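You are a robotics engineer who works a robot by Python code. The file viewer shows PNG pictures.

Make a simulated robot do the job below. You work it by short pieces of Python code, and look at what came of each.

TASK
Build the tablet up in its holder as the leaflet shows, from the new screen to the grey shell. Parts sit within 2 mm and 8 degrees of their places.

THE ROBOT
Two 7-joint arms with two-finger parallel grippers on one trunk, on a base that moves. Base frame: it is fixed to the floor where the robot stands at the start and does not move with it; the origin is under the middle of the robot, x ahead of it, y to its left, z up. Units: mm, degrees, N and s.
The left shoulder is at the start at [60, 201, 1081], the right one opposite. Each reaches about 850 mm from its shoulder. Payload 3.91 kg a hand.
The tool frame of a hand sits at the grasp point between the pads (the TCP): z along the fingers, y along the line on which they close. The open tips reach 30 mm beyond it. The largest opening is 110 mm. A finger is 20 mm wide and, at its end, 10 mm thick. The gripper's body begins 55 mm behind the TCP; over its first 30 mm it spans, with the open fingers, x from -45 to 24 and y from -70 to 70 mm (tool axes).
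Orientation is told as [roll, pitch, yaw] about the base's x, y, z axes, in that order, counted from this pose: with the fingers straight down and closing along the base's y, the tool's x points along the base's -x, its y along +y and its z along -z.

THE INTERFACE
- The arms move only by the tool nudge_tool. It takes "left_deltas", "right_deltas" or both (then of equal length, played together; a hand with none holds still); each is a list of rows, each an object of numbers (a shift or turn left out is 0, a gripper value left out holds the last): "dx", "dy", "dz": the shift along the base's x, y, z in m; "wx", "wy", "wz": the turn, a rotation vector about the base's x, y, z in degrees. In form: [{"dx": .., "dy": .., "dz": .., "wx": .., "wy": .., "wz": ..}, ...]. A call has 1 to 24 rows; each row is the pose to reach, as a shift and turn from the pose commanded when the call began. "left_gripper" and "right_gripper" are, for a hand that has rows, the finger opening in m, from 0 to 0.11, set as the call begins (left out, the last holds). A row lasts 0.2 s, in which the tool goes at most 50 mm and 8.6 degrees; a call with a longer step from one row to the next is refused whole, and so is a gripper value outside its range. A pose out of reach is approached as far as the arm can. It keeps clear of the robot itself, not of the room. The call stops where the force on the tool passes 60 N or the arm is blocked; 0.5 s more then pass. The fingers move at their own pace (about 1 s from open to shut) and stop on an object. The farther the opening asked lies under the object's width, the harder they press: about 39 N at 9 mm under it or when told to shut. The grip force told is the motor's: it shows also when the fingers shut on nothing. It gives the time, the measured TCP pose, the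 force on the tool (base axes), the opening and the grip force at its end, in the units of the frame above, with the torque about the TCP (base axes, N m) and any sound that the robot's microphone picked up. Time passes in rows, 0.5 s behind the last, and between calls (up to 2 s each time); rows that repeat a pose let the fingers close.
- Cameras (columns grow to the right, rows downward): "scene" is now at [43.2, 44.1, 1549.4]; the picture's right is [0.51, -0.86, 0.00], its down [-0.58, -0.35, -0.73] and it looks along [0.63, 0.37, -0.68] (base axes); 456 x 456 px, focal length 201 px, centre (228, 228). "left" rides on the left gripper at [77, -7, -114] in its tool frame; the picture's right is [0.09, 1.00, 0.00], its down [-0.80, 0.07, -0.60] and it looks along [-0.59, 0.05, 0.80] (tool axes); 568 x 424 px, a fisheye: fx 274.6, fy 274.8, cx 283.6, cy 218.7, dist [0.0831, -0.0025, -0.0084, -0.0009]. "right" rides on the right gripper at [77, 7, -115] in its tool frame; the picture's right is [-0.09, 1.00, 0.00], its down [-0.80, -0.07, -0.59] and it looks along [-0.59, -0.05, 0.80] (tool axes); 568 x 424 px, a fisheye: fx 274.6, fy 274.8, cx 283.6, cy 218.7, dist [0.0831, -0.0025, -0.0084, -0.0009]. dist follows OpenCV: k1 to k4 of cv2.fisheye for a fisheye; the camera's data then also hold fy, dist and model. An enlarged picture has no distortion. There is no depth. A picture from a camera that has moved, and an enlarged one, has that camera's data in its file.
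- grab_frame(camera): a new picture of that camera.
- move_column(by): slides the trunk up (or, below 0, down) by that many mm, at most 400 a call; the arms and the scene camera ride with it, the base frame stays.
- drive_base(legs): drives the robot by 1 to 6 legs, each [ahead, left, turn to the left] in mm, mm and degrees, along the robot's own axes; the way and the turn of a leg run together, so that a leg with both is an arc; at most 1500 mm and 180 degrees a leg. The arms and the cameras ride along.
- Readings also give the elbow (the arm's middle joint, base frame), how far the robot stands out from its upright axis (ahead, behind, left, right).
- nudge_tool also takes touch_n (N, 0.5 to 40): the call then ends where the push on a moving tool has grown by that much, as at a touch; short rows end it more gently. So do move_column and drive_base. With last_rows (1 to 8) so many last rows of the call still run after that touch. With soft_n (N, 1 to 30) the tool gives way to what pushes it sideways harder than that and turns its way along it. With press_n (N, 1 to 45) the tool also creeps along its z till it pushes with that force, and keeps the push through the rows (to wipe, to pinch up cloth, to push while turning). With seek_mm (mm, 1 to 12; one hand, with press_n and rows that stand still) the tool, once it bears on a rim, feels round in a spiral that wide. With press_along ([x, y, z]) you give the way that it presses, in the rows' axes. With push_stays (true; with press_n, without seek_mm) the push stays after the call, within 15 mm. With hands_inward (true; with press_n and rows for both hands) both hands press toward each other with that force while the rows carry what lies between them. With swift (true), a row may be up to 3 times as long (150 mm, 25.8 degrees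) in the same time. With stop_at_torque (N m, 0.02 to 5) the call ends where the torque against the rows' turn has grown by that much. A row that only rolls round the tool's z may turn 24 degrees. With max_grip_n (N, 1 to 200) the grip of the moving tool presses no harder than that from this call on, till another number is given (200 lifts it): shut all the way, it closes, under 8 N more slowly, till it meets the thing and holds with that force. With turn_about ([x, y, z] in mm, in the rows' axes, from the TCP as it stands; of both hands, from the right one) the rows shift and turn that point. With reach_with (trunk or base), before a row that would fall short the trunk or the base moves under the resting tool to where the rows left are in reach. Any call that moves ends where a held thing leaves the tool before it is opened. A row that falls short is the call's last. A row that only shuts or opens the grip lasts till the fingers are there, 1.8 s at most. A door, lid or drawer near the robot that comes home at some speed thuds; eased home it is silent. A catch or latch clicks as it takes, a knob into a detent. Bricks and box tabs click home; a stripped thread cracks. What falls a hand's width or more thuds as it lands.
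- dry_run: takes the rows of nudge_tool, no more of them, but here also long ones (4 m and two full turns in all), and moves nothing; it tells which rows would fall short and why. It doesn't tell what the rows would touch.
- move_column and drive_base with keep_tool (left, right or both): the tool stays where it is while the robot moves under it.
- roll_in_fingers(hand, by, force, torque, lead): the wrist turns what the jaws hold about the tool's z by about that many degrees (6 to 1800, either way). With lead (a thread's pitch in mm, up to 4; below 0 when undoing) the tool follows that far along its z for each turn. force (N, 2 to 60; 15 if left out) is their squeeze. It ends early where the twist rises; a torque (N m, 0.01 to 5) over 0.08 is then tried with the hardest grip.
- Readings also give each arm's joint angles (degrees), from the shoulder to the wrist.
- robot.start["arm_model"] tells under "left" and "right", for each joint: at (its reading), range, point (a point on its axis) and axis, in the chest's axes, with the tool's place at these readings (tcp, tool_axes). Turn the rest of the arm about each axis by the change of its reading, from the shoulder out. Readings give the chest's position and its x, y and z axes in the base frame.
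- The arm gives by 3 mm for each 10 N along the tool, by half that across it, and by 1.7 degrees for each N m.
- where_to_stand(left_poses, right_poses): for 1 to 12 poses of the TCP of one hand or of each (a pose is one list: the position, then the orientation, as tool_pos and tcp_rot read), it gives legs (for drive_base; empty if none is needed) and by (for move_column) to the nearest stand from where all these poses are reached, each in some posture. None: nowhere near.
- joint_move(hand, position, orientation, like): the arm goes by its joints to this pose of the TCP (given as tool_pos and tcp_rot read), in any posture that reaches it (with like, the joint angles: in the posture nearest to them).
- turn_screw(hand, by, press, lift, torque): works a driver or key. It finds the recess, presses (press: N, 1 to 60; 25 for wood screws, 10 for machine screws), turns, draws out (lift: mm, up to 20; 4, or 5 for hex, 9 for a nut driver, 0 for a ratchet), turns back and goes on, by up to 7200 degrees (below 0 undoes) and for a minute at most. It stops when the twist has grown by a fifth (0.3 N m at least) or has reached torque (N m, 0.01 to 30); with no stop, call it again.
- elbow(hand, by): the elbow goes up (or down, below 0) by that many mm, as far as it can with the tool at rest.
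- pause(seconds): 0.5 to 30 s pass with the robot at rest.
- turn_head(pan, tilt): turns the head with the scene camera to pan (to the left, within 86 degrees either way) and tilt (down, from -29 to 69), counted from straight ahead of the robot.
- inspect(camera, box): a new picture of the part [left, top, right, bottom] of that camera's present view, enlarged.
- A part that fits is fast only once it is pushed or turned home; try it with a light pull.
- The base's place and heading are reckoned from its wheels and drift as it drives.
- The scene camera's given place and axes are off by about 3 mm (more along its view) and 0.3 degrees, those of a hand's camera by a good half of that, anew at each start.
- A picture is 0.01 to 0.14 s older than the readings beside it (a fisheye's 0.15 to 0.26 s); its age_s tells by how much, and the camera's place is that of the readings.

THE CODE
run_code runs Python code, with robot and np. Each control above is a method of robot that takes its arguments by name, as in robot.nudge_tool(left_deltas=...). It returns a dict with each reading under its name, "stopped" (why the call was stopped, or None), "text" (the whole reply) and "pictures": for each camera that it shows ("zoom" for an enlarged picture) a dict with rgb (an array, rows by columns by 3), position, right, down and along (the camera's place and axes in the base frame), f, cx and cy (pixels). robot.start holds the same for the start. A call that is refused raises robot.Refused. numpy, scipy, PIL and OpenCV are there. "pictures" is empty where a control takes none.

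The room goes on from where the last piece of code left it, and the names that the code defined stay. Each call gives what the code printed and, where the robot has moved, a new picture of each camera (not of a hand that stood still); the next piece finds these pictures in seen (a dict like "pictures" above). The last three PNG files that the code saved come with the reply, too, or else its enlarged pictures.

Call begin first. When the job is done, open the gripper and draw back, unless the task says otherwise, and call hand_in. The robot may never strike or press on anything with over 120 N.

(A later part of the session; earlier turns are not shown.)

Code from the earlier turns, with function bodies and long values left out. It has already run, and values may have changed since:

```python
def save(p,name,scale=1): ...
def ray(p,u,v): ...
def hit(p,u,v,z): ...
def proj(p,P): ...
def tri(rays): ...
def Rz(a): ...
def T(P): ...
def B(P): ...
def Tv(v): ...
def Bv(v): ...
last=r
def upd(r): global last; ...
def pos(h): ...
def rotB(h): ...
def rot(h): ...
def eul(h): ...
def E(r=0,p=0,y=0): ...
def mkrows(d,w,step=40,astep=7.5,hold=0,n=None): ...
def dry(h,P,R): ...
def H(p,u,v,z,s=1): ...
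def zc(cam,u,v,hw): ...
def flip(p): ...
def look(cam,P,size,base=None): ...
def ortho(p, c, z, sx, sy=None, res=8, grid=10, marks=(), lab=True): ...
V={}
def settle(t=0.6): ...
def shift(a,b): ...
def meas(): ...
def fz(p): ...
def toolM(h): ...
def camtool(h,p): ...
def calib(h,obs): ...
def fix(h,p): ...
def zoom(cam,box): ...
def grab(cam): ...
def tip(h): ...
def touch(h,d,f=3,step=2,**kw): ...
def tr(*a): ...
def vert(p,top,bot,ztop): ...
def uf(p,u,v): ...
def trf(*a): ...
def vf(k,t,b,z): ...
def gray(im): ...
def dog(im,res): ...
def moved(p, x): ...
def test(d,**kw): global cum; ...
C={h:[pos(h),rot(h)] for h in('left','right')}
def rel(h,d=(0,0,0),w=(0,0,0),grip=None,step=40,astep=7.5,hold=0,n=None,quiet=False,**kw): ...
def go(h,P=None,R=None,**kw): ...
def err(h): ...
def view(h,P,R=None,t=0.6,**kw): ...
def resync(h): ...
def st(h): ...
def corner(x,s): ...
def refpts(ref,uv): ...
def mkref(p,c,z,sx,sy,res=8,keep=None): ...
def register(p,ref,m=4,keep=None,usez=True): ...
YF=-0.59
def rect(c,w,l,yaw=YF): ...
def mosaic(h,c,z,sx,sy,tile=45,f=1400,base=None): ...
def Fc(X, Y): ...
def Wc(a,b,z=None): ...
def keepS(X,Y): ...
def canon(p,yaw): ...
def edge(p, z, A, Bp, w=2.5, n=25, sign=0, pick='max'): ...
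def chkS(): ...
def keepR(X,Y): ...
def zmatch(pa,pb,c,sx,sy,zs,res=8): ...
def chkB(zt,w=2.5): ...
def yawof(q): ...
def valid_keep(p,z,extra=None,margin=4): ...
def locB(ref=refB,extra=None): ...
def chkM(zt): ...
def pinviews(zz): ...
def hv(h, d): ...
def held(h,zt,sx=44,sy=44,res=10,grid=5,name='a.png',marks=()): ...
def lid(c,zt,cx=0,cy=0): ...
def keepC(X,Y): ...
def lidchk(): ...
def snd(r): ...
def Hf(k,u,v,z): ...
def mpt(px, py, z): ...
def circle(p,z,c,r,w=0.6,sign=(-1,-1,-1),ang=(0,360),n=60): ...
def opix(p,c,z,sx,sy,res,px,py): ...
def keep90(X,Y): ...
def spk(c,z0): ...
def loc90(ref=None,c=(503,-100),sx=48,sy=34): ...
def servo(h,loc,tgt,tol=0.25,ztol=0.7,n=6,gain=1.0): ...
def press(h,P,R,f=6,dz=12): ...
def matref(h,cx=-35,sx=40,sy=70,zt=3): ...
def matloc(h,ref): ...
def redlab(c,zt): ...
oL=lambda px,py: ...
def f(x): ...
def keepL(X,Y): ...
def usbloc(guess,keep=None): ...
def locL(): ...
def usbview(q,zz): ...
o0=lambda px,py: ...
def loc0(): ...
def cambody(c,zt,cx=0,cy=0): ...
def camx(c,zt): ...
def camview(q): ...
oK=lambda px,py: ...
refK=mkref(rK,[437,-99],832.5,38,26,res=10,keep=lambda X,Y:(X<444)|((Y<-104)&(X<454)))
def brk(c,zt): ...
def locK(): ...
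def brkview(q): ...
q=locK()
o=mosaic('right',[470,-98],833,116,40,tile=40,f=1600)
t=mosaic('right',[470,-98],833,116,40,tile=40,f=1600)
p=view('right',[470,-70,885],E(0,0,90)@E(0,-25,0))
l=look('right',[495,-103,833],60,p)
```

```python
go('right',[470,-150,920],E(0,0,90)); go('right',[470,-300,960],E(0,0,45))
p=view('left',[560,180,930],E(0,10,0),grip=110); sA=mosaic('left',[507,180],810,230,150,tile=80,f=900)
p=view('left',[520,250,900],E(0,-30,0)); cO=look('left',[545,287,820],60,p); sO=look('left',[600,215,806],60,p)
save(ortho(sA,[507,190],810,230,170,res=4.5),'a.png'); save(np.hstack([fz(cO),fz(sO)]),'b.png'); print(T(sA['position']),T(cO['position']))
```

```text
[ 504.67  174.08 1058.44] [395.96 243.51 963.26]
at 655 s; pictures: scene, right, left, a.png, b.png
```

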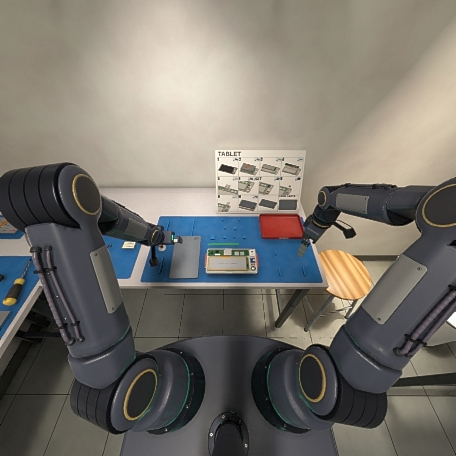

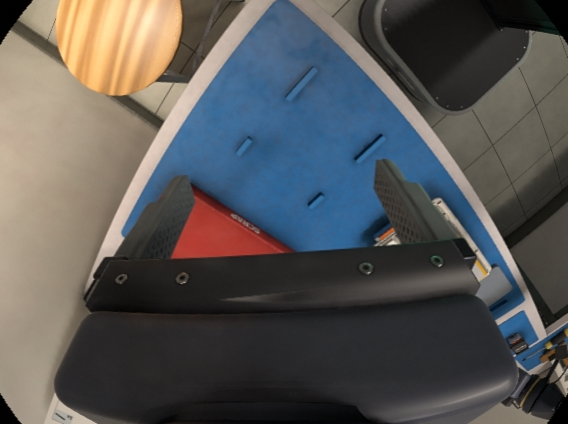

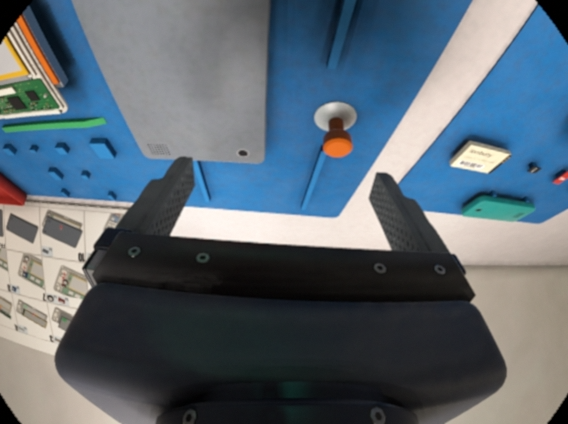

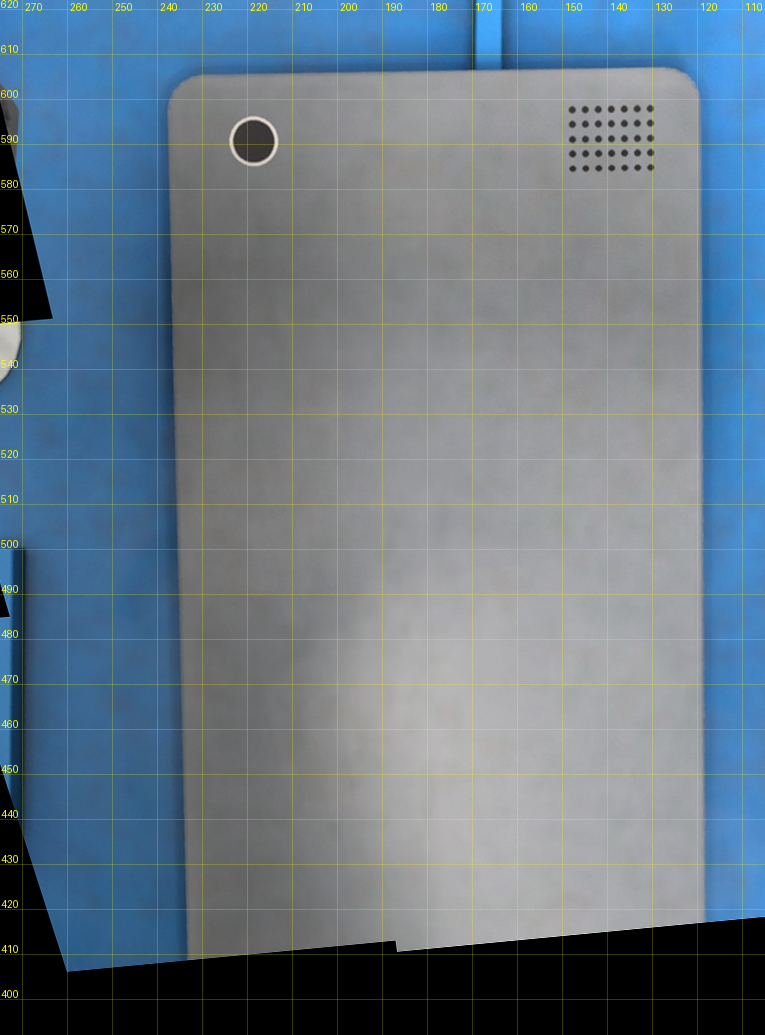

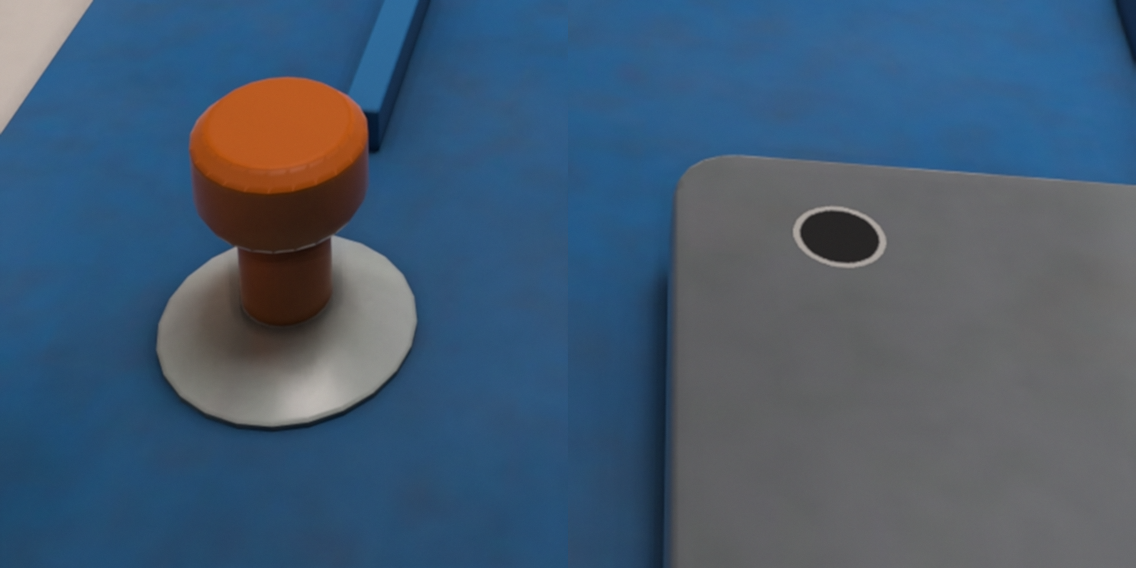

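```python
V['cO']=cO
b0=Hf('cO',287,332,802.3); print('cup base',b0,Hf('cO',157,345,802.3),Hf('cO',417,315,802.3))
o,d=ray(cO,*uf('cO',279,125)); o=T(o);d=Tv(d); t=((b0-o)[:2]@d[:2])/(d[:2]@d[:2]); print('knob top',o+t*d)
print('knob h',vf('cO',(270,178),(275,248),835))
SH={}
go('left',[520,230,930],E(0,0,0))
p=view('left',[485,180,885],E(0,0,0)); SH['n']=p; SH['nL']=look('left',[408,228,809],40,p); SH['nR']=look('left',[408,124,809],40,p); SH['nM']=look('left',[404,176,806],30,p)
p=view('left',[660,180,890],E(0,0,0)); SH['fL']=look('left',[600,228,816],40,p); SH['fR']=look('left',[600,124,816],40,p)
p=view('left',[510,120,890],E(0,0,90)@E(0,-20,0)); SH['s1']=look('left',[590,120,812],40,p); SH['s2']=look('left',[420,119,806],40,p)
save(np.hstack([ortho(SH[k],c,z,30,30,res=12,grid=5) for k,c,z in(('fL',[597,228],816),('fR',[597,128],816),('nL',[412,226],809),('nR',[412,126],809))]),'a.png')
save(np.hstack([fz(SH['s2']),fz(SH['s1'])]),'b.png')
```

```text
cup base [550.78 290.51 802.3 ] [546.5  306.65 802.3 ] [555.9  274.03 802.3 ]
knob top [550.85 290.3  836.25]
knob h 10.8
at 663 s; pictures: scene, left, a.png, b.png
```

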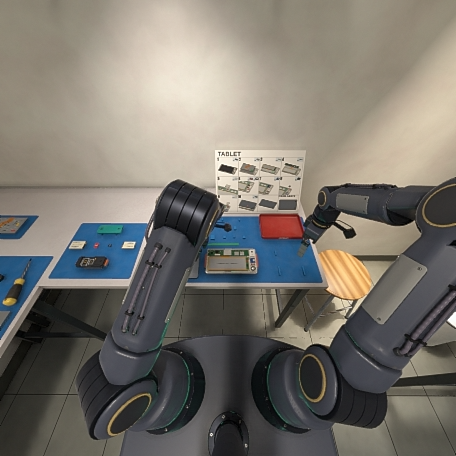

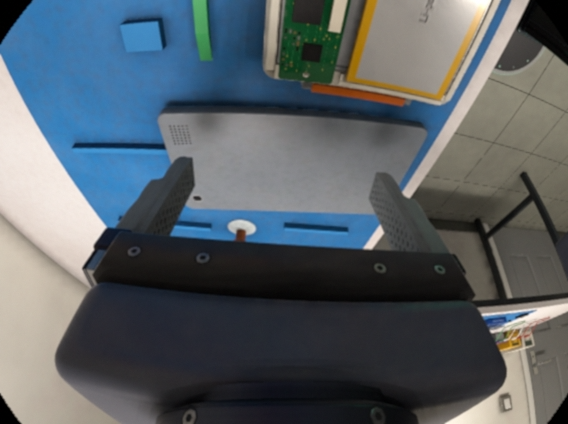

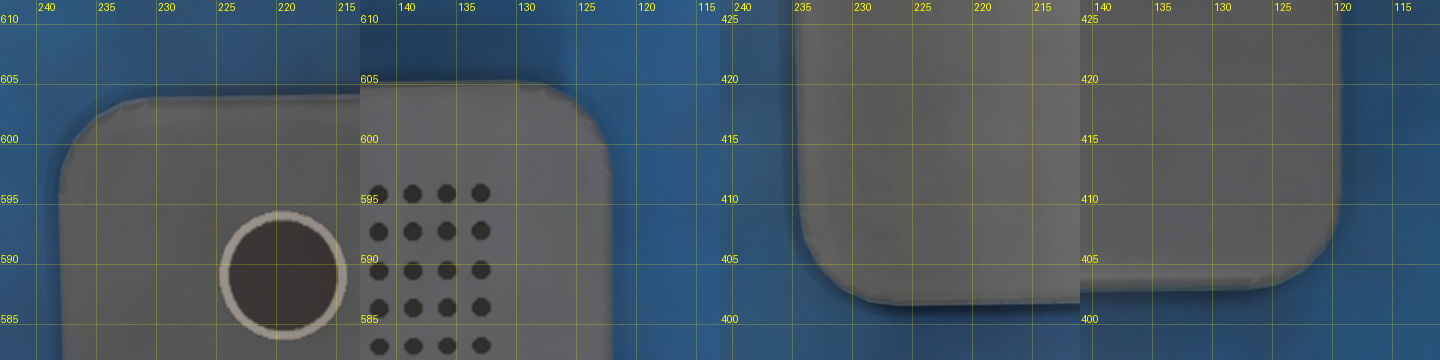

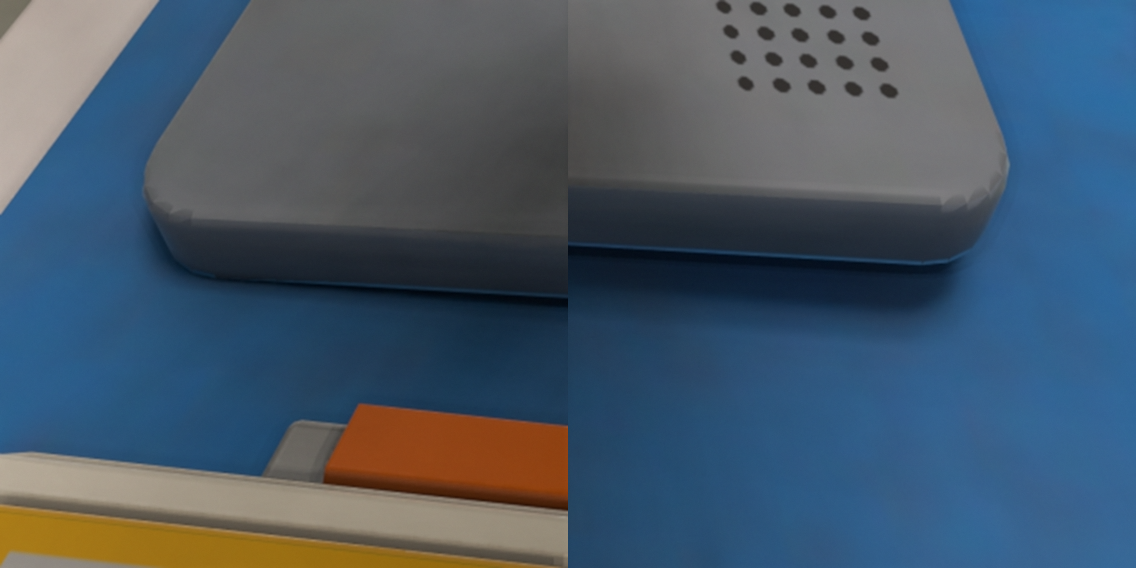

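```python
print(vf(SH['s1'],(200,183),(200,252),819),vf(SH['s2'],(400,222),(400,289),811))
go('left',[530,200,930],E(0,0,45)); go('left',[550.5,290,900],E(0,0,0.8),grip=44); p=view('left',[550.5,290,872],step=12)
zt=836.2-tip('left')[2]; c=held('left',zt,60,60,res=8); print(zt,circle(c,zt,[0,0],8.3,w=3,sign=(-1,0,0),ang=(90,270)),circle(c,zt-1.5,[0,0],10,w=3,sign=(-1,0,1),ang=(-80,80))); st('left')
```

```text
8.16 8.29
-5.60004569260127 [ 1.28  0.04 11.49  0.36] [-1.01 -0.12 10.84  0.03]
left pos [551.73 291.83 871.8 ] cmd [550.5 290.  872. ] rpy [0.1 0.  0.8] F [ 0.31  0.74 -0.5 ] open 46.3 grip 0.3 []
at 670 s; pictures: scene, left, a.png
```

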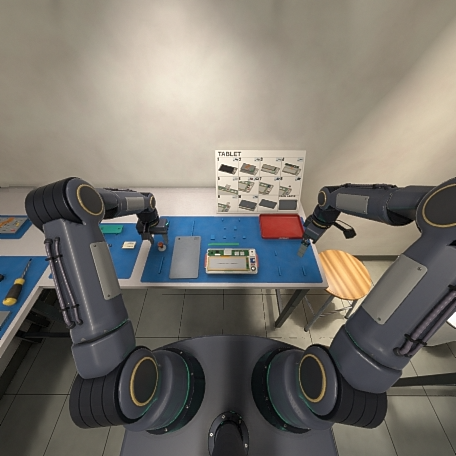

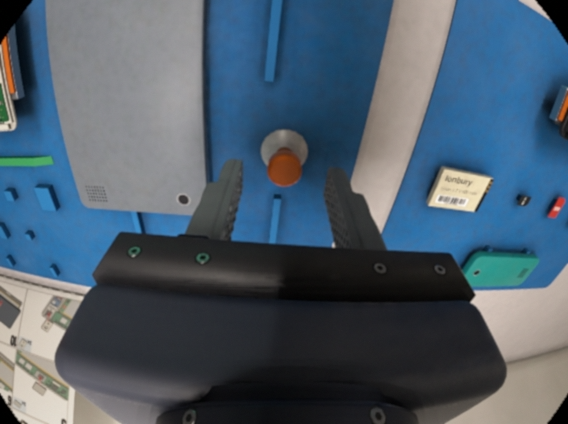

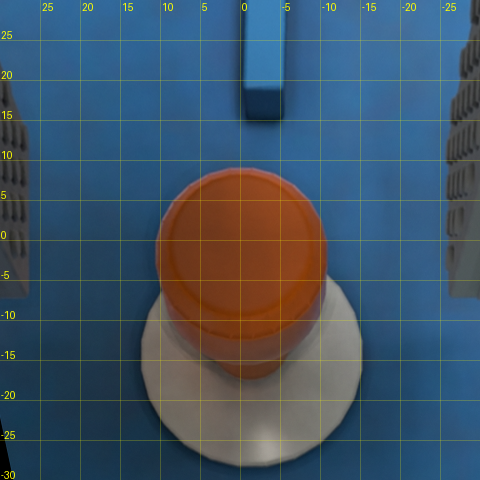

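```python
CUP0=C['left'][0]+[-0.8,-0.1,-21]
touch('left',[-0.8,-0.1,-21],f=3,step=3); rel('left',grip=0,hold=6,max_grip_n=35); settle(); st('left')
r=touch('left',[0,0,12],f=8,step=1.5); snd(r); settle(); st('left')
c=held('left',-19,60,60,res=8); print(circle(c,-19,[0,0],17,w=3,sign=(-1,0,0),ang=(130,230)))
```

```text
left pos [550.83 291.66 851.3 ] cmd [549.7 289.9 851. ] rpy [ 0.1 -0.1  0.8] F [0.57 0.59 0.9 ] open 20.4 grip 32.9 []
[]
left pos [551.62 291.43 862.5 ] cmd [549.7 289.9 863. ] rpy [0.1 0.  0.8] F [0.41 0.11 0.1 ] open 20.4 grip 33.0 []
[ 0.04 -0.24 16.77  0.03]
at 678 s; pictures: scene, left, a.png
```

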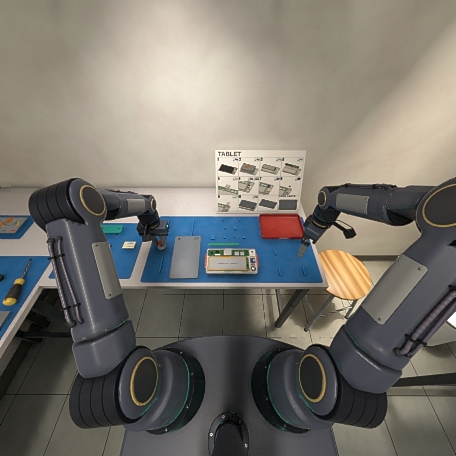

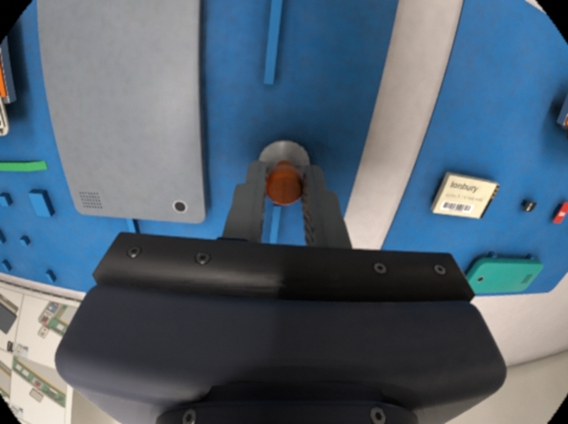

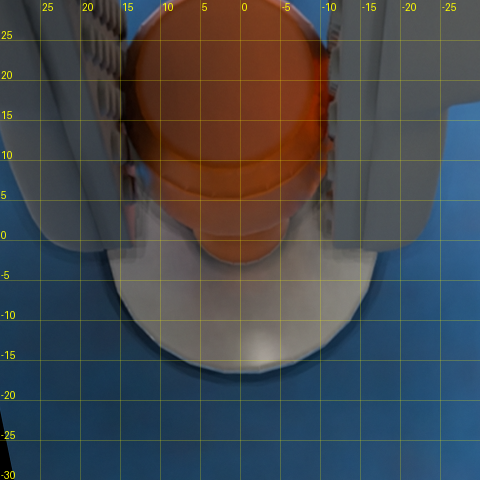

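```python
rel('left',[0,0,50],step=15); go('left',[470.5,-14,915],E(0,0,YF),step=30); p=view('left',[470.5,-14,895],step=10)
rS=mosaic('left',[460,-13],828,110,240,tile=62,f=1300); print(rS['tcp'],C['left'][0],T(rS['position']))
z=829.2
eF=edge(rS,z,[414,60],[412.5,-90],w=2.5,sign=[1,0,0],n=40); eL=edge(rS,z,[425,88.5],[510,87.6],w=2.5,sign=[-1,0,0]); eR=edge(rS,z,[510,-115],[425,-114],w=2.5,sign=[-1,0,0]); print(eF,eL,eR)
save(ortho(rS,[460,-13],z,110,240,res=6.5),'a.png')
```

```text
[472.67 -12.51 894.7 ] [470.5 -14.  895. ] [ 395.63  -19.15 1011.62]
(array([413.34,  60.01]), array([411.99, -89.99]), 0.01) (array([425.  ,  88.83]), array([510.01,  88.84]), 0.27) (array([ 509.98, -116.82]), array([ 424.97, -116.15]), 0.03)
at 684 s; pictures: scene, left, a.png
```

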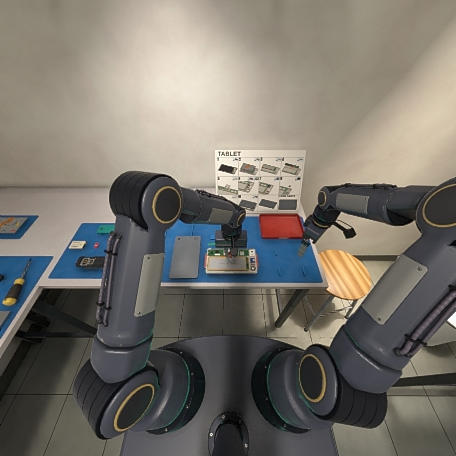

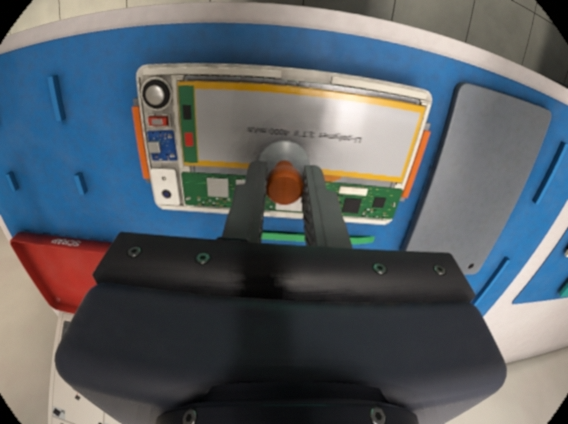

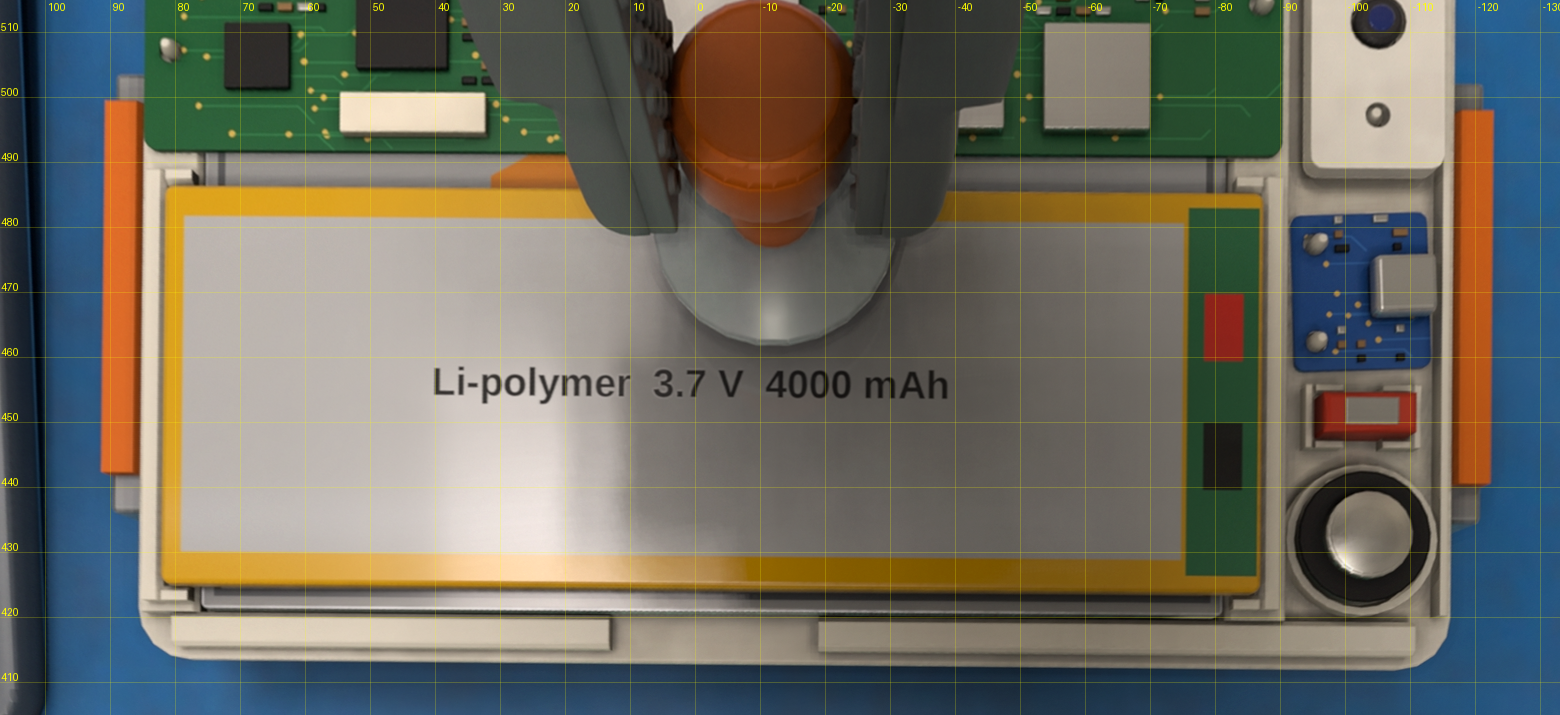

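```python
rel('left',[0,0,15]); RSH=E(0,-2.27,0)@E(0,0,90.8); nrm=E(0,-2.27,0)@[0,0,1]
go('left',[500,177,905],RSH,step=30); p=view('left',np.array([502,176.8,814.4])+nrm*(49.2+6),step=10); st('left')
def shellpose(zt,hand='left',full=True):
    z=mosaic(hand,tip(hand)[:2]+hv(hand,[-25,0,0])[:2],tip(hand)[2]+zt,*((230,100) if abs(yawof(dict(R=C[hand][1])))>45 else (100,230)),tile=62,f=1200); c=canon(z,0)
    eF=edge(c,zt,[-57,-85],[-57,85],w=4,sign=[-1,0,0.6],n=40); eL=edge(c,zt,[-45,101],[15,101],w=4,sign=[-1,0,0.6]); eR=edge(c,zt,[15,-101],[-45,-101],w=4,sign=[-1,0,0.6])
    print('front',eF,'\nleft',eL,'\nright',eR); return c
c=shellpose(-25.2); save(ortho(c,[-20,0],-25.2,100,230,res=5.5),'a.png')
```

```text
left pos [501.88 177.89 869.2 ] cmd [499.81 176.8  869.56] rpy [-2.1 -0.2 90.8] F [-0.83 -0.44  0.4 ] open 20.4 grip 33.3 []
front (array([-57.56, -85.  ]), array([-58.05,  85.  ]), 0.02) 
left (array([-45.  , 101.41]), array([ 15.  , 101.37]), 0.01) 
right (array([  15.  , -101.17]), array([ -45.  , -101.21]), 0.01)
at 690 s; pictures: scene, left, a.png
```

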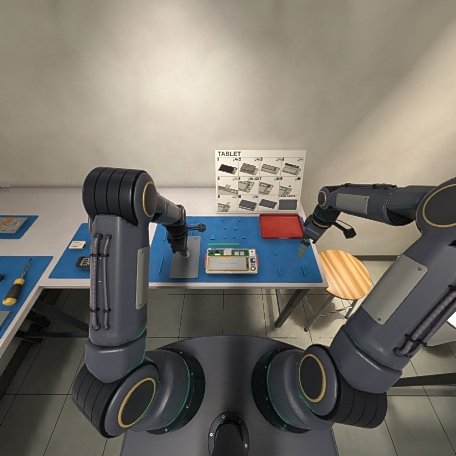

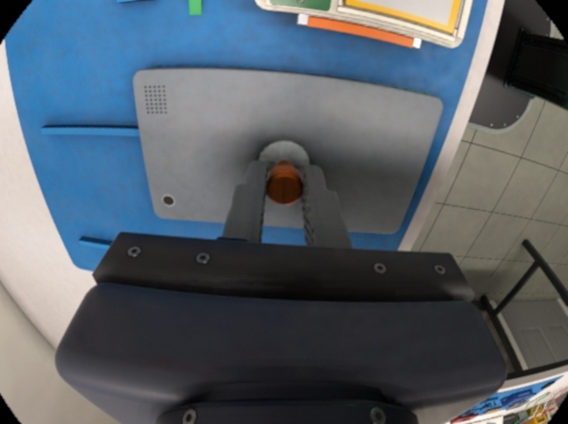

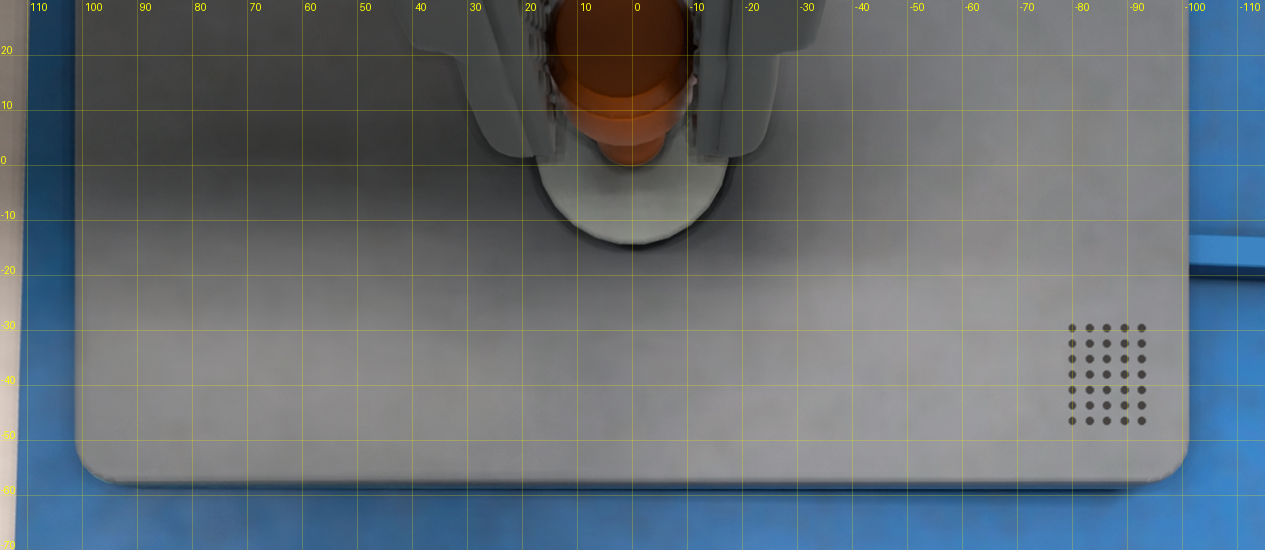

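```python
r=touch('left',-nrm*10+[0,-0.4,0],f=3,step=0.8); settle(0.5); st('left'); z1=pos('left')
r=touch('left',-nrm*5,f=10,step=0.5); snd(r); st('left'); r=settle(0.7); snd(r); st('left')
r=rel('left',nrm*12,step=1.5,touch_n=25); snd(r); r=settle(); snd(r); st('left')
c=shellpose(-19.2); save(ortho(c,[-20,0],-19.2,100,230,res=4),'a.png')
```

```text
STOPPED stopped in row 11 (left hand): the force on the tool changed by as much as was asked; the commanded pose now lies on the row's line, as far along as the tool got
left pos [501.36 177.38 863.7 ] cmd [500.05 176.56 863.58] rpy [-2.1 -0.2 90.8] F [-0.58 -0.01 -1.2 ] open 20.4 grip 33.2 []
STOPPED stopped in row 8 (left hand): the force on the tool changed by as much as was asked; the commanded pose now lies on the row's line, as far along as the tool got
["stopped in row 8 (left hand): the force on the tool changed by as much as was asked; the commanded pose now lies on the row's line, as far along as the tool got"]
left pos [501.26 177.21 863.5 ] cmd [500.06 176.56 863.45] rpy [-2.1 -0.2 90.8] F [-0.16 -0.48  1.6 ] open 20.4 grip 32.6 []
[]
left pos [501.36 177.38 863.5 ] cmd [500.06 176.56 863.45] rpy [-2.1 -0.1 90.8] F [-0.4 -1.5  1.5] open 20.4 grip 33.0 []
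[]
[]
left pos [501.63 178.04 874.2 ] cmd [499.58 176.56 875.44] rpy [-2.1 -0.2 90.8] F [0.14 0.04 0.2 ] open 20.4 grip 33.4 []
front (array([-58.26, -85.  ]), array([-58.8,  85. ]), 0.03) 
left (array([-45.  , 101.28]), array([ 15.  , 101.13]), 0.01) 
right (array([  15.  , -100.55]), array([ -45.  , -100.55]), 0.0)
at 699 s; pictures: scene, left, a.png
```

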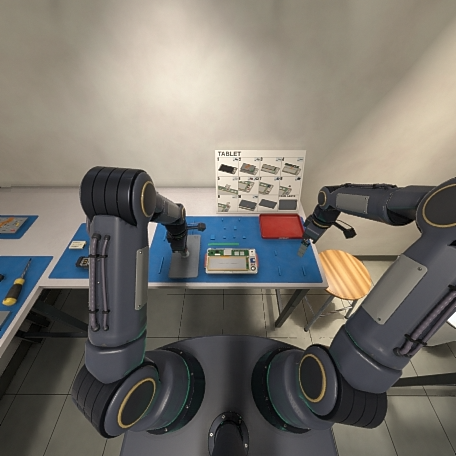

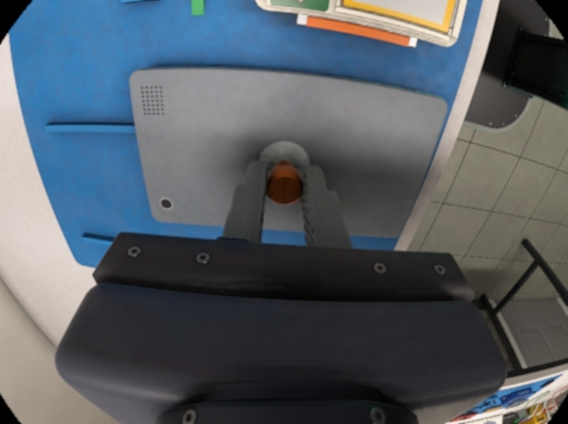

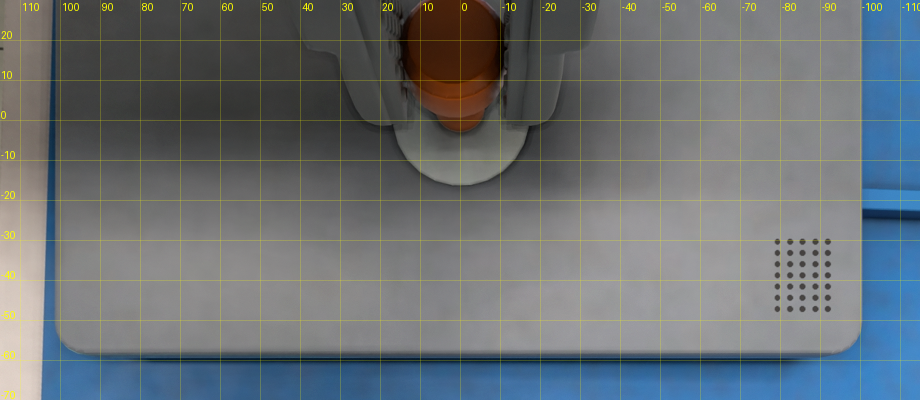

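```python
r=settle(30); snd(r); st('left')
c=shellpose(-19.2); save(ortho(c,[-20,0],-19.2,100,230,res=3),'a.png')
```

```text
[]
left pos [501.63 178.04 874.2 ] cmd [499.58 176.56 875.44] rpy [-2.1 -0.2 90.8] F [ 0.04 -0.14  0.  ] open 20.4 grip 33.0 []
front (array([-58.28, -85.  ]), array([-58.79,  85.  ]), 0.05) 
left (array([-45.  , 101.36]), array([ 15.  , 101.21]), 0.01) 
right (array([  15.  , -100.51]), array([ -45.  , -100.45]), 0.01)
at 729 s; pictures: scene, a.png
```

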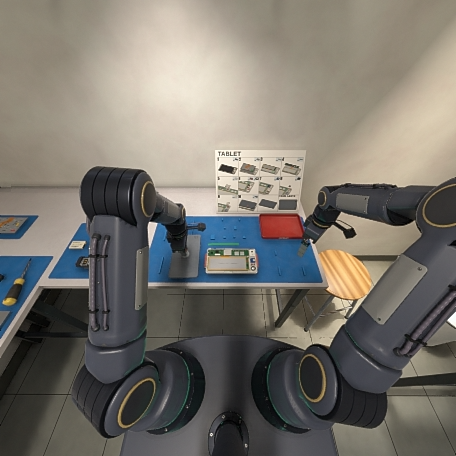

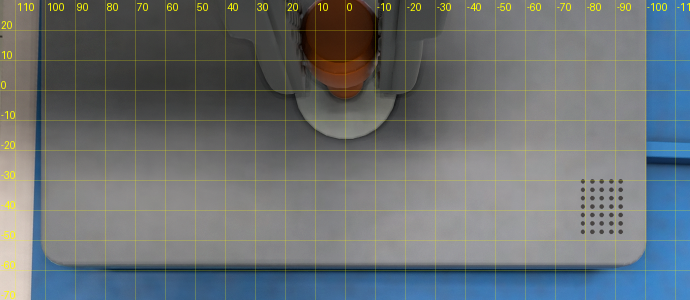

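```python
go('right',[400,-200,930],E(0,0,0)); p=view('right',[375,-143,880]); st('right')
cR=look('right',[420,-108,831],40,p); cR2=look('right',[470,-114,831],70,p); print(T(p['position']))
r=touch('left',-nrm*15,f=10,step=1.2,quiet=True); st('left')
rel('left',nrm*10,step=2.5); rel('left',[0,0,48],step=10)
go('left',[490,170,922],E(0,0,-0.515-0.18),astep=6); 
go('left',[468.6,-16.9,920],step=20); p=view('left',[468.6,-16.9,897],step=6); st('left')
c=shellpose(-19.2)
def obs():
    a=look('right',[420,-108,833],40); return a
a=obs(); save(np.hstack([fz(cR),fz(a)]),'a.png')
```

```text
right pos [ 374.66 -142.06  879.4 ] cmd [ 375. -143.  880.] rpy [-0.1 -0.2  0.1] F [ 0.1   0.98 -0.2 ] open 110.1 grip 0.0 []
[ 297.01 -134.08  991.86]
left pos [501.12 178.56 864.4 ] cmd [500.17 176.56 860.45] rpy [-2.2 -0.1 90.9] F [0.14 0.84 9.  ] open 20.4 grip 33.0 []
left pos [468.36 -14.99 896.9 ] cmd [468.6 -16.9 897. ] rpy [ 0.1 -0.  -0.5] F [0.03 0.45 0.1 ] open 20.4 grip 33.0 []
front (array([-59.72, -85.  ]), array([-59.39,  85.  ]), 0.04) 
left (array([-45.  , 101.47]), array([ 15.  , 101.31]), 0.01) 
right (array([  15.  , -100.43]), array([ -45.  , -100.43]), 0.02)
at 746 s; pictures: scene, right, left, a.png
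```

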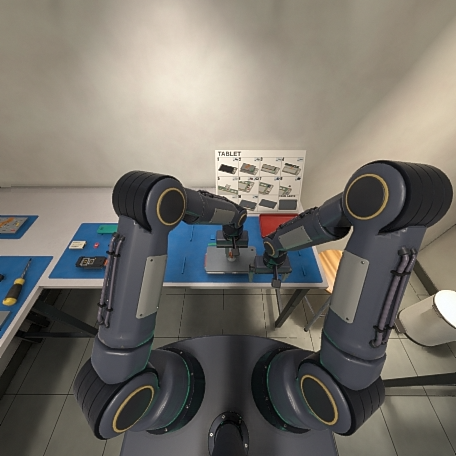

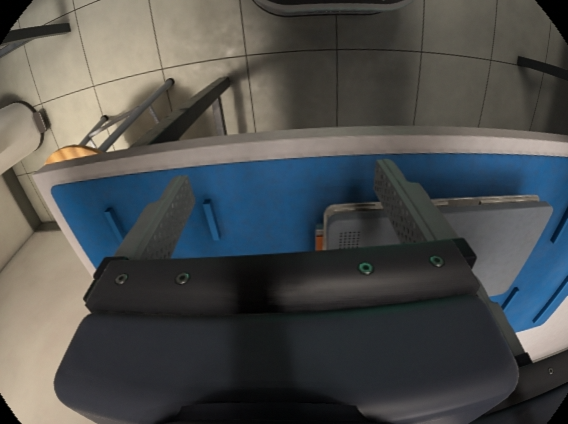

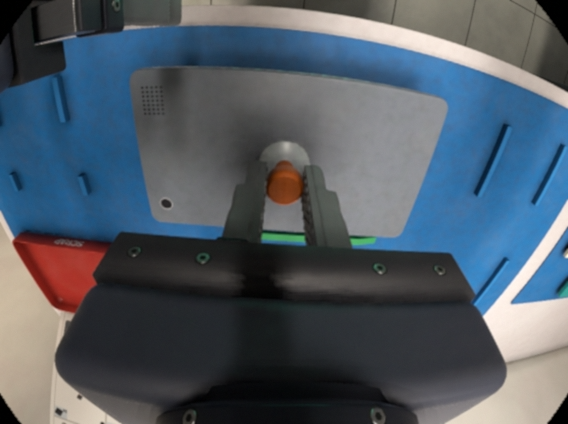

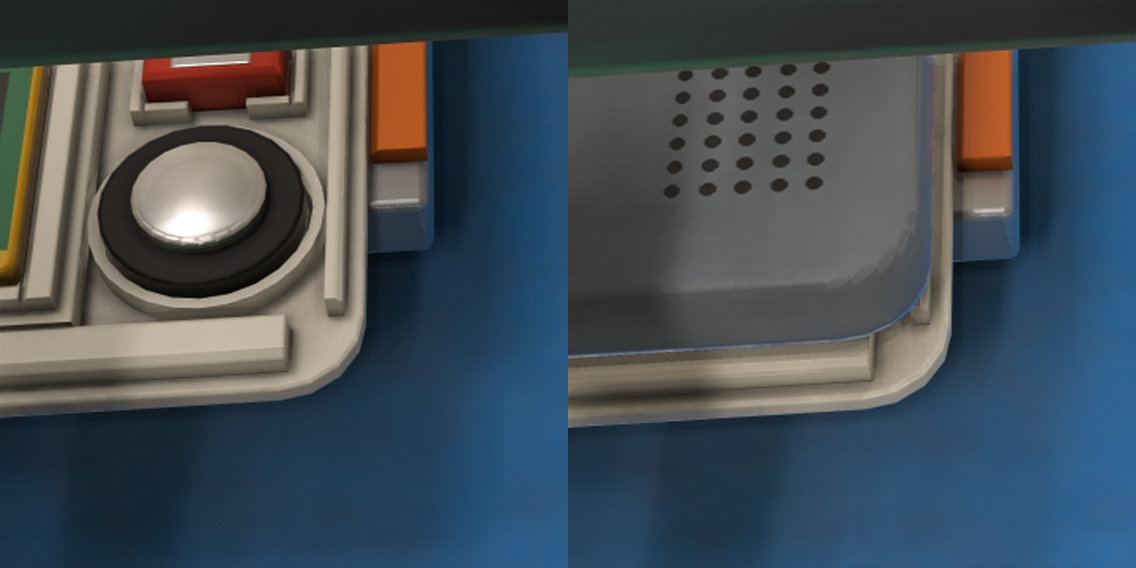

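```python
def shchk(name='a.png'):
    zb=pos('left')[2]-57.7
    a=look('right',[425,-108,833],44)
    L=mosaic('left',[414,-15],832,20,215,tile=55,f=1500)
    print('zb',zb)
    save(np.hstack([ortho(a,[424,-108],829.2,30,24,res=20,grid=2),ortho(a,[424,-108],zb,30,24,res=20,grid=2)]),name)
    save(np.hstack([ortho(L,[414,y],zb,12,26,res=20,grid=2) for y in(76,-3,-106)]),'b.png'); return a,L
a,L=shchk(); print(T(a['position']),T(L['position']))
```

```text
zb 839.1999999999999
[ 297.92 -135.3   991.06] [ 390.91  -21.82 1013.53]
at 746 s; pictures: a.png, b.png
```

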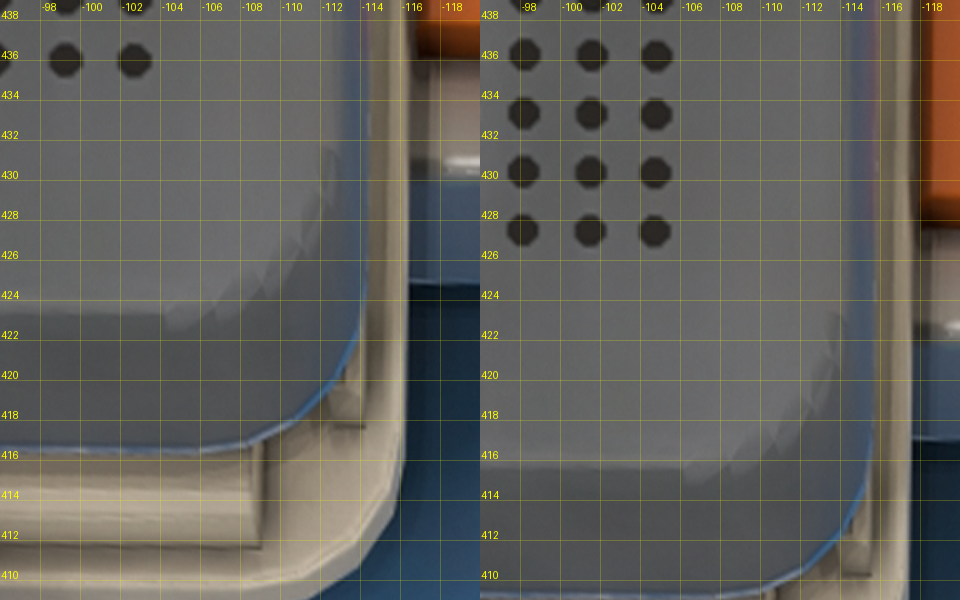

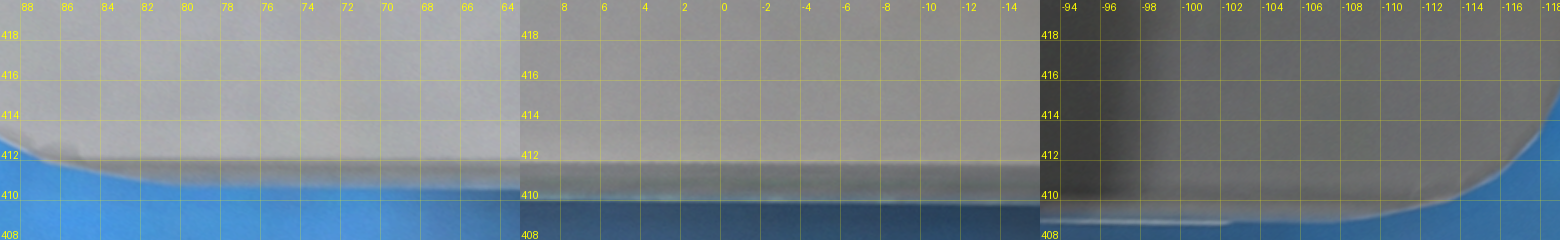

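```python
r=touch('left',[1.0,-0.2,-4.2],f=3,step=1); settle(); st('left'); a,L=shchk()
```

```text
left pos [470.18 -14.42 892.3 ] cmd [469.6 -17.1 892.8] rpy [ 0.1 -0.  -0.5] F [-0.61 -0.46  0.2 ] open 20.4 grip 33.1 []
zb 834.5999999999999
at 748 s; pictures: scene, left, a.png, b.png
```

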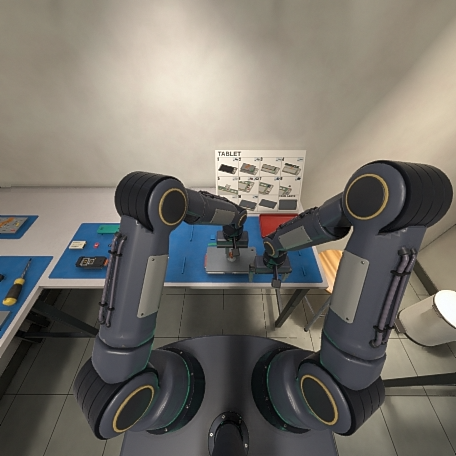

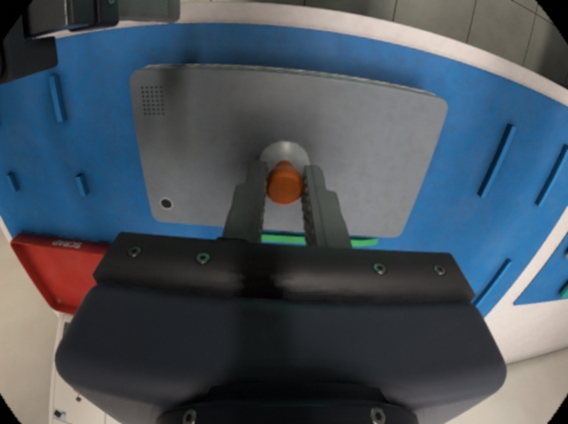

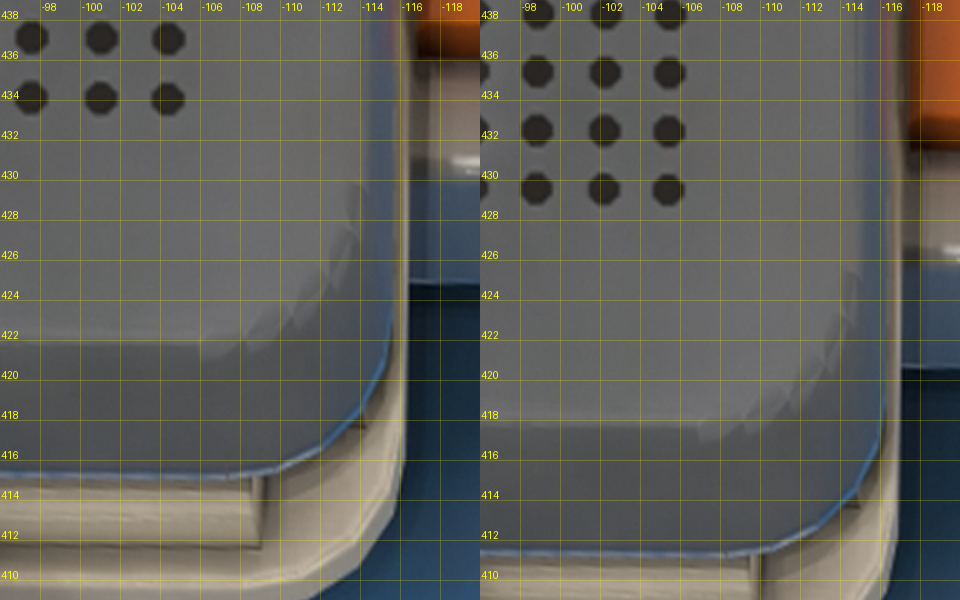

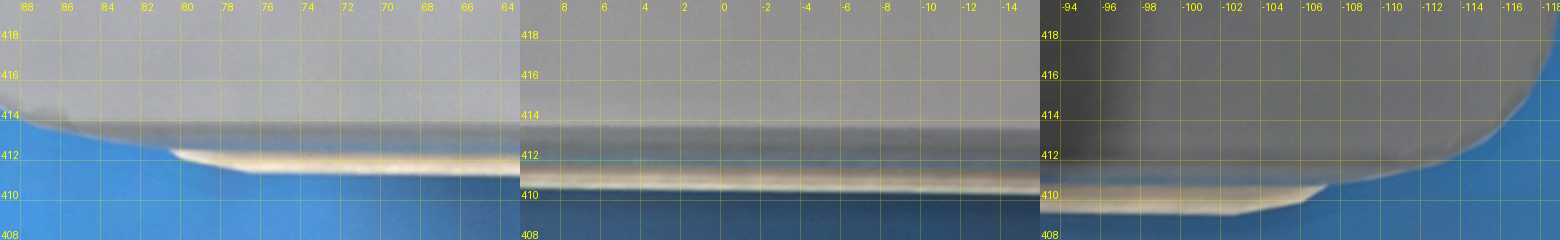

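```python
r=touch('left',[-0.7,0.4,-0.6],f=3,step=1); settle(0.5)
r=touch('left',[0,0,-7],f=3,step=0.6); snd(r); settle(0.5); st('left'); print(last['left_ft_torque']); a,L=shchk()
```

```text
[]
left pos [469.95 -15.22 885.3 ] cmd [468.9 -16.7 885.2] rpy [ 0.2  0.  -0.4] F [0.61 1.26 2.4 ] open 20.4 grip 33.3 []
[0.06, 0.03, -0.03]
zb 827.5999999999999
at 752 s; pictures: scene, left, a.png, b.png
```

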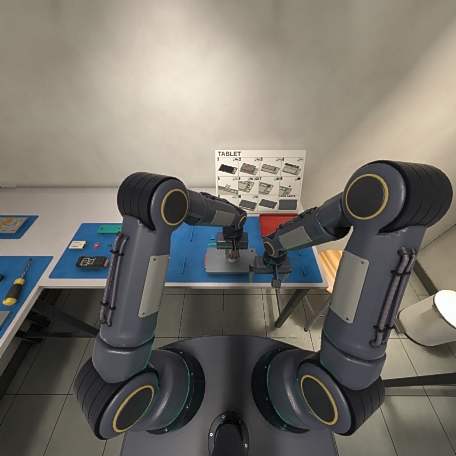

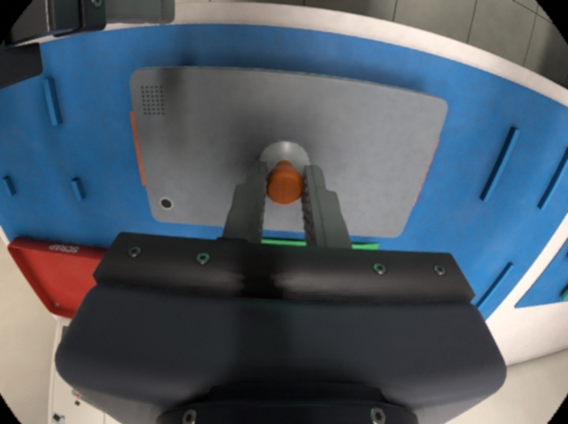

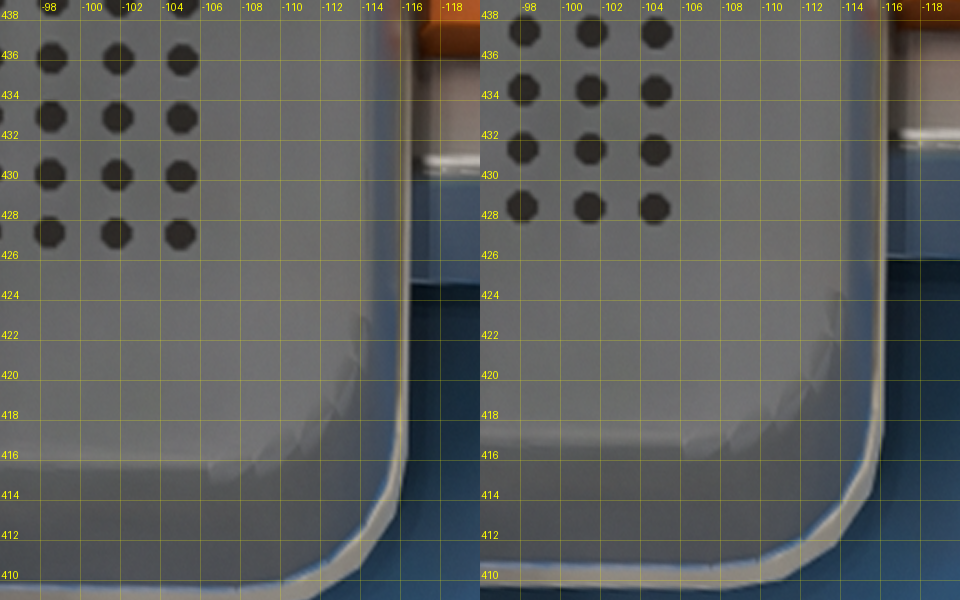

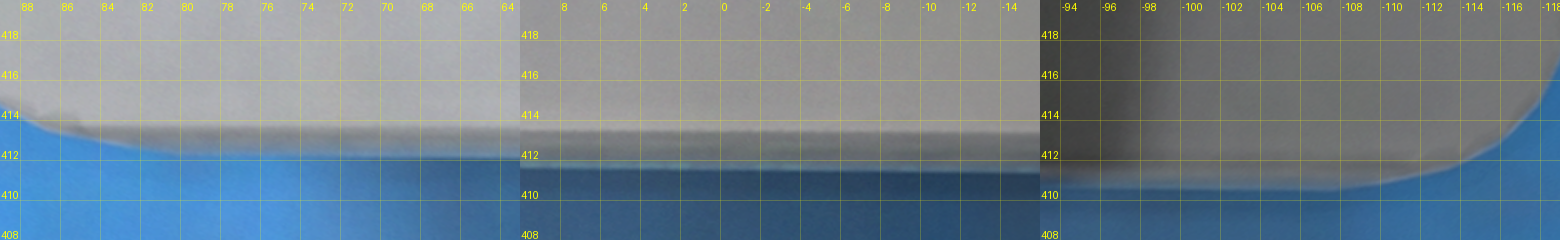

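```python
r=rel('left',hold=8,press_n=12); snd(r); st('left'); print(r['text'][-300:])
r=rel('left',hold=8,press_n=22); snd(r); st('left')
a,L=shchk()
```

```text
[]
left pos [469.99 -15.35 885.3 ] cmd [468.9 -16.7 885.2] rpy [ 0.2  0.  -0.4] F [-1.64  1.76 12.1 ] open 20.4 grip 33.1 []
 [240.0, -180.0]
trunk travel left (down, up): [-526.0, 64.0]
robot x, y, heading: [253.6, 145.2, 29.7]
stands out: [528.0, 287.0, 297.0, 293.0]
chest position: [252.9, 147.9, 1081.0]
chest axes: [[0.8678, 0.497, -0.0014], [-0.497, 0.8678, 0.0002], [0.0013, 0.0005, 1.0]]
head pan, tilt: [-0.1, 50.1]
[]
left pos [470.81 -15.13 886.2 ] cmd [468.9 -16.7 885.2] rpy [-0.1 -0.3 -0.5] F [-1.87  1.77 20.7 ] open 20.4 grip 33.5 []
zb 828.5
at 756 s; pictures: scene, a.png, b.png
```

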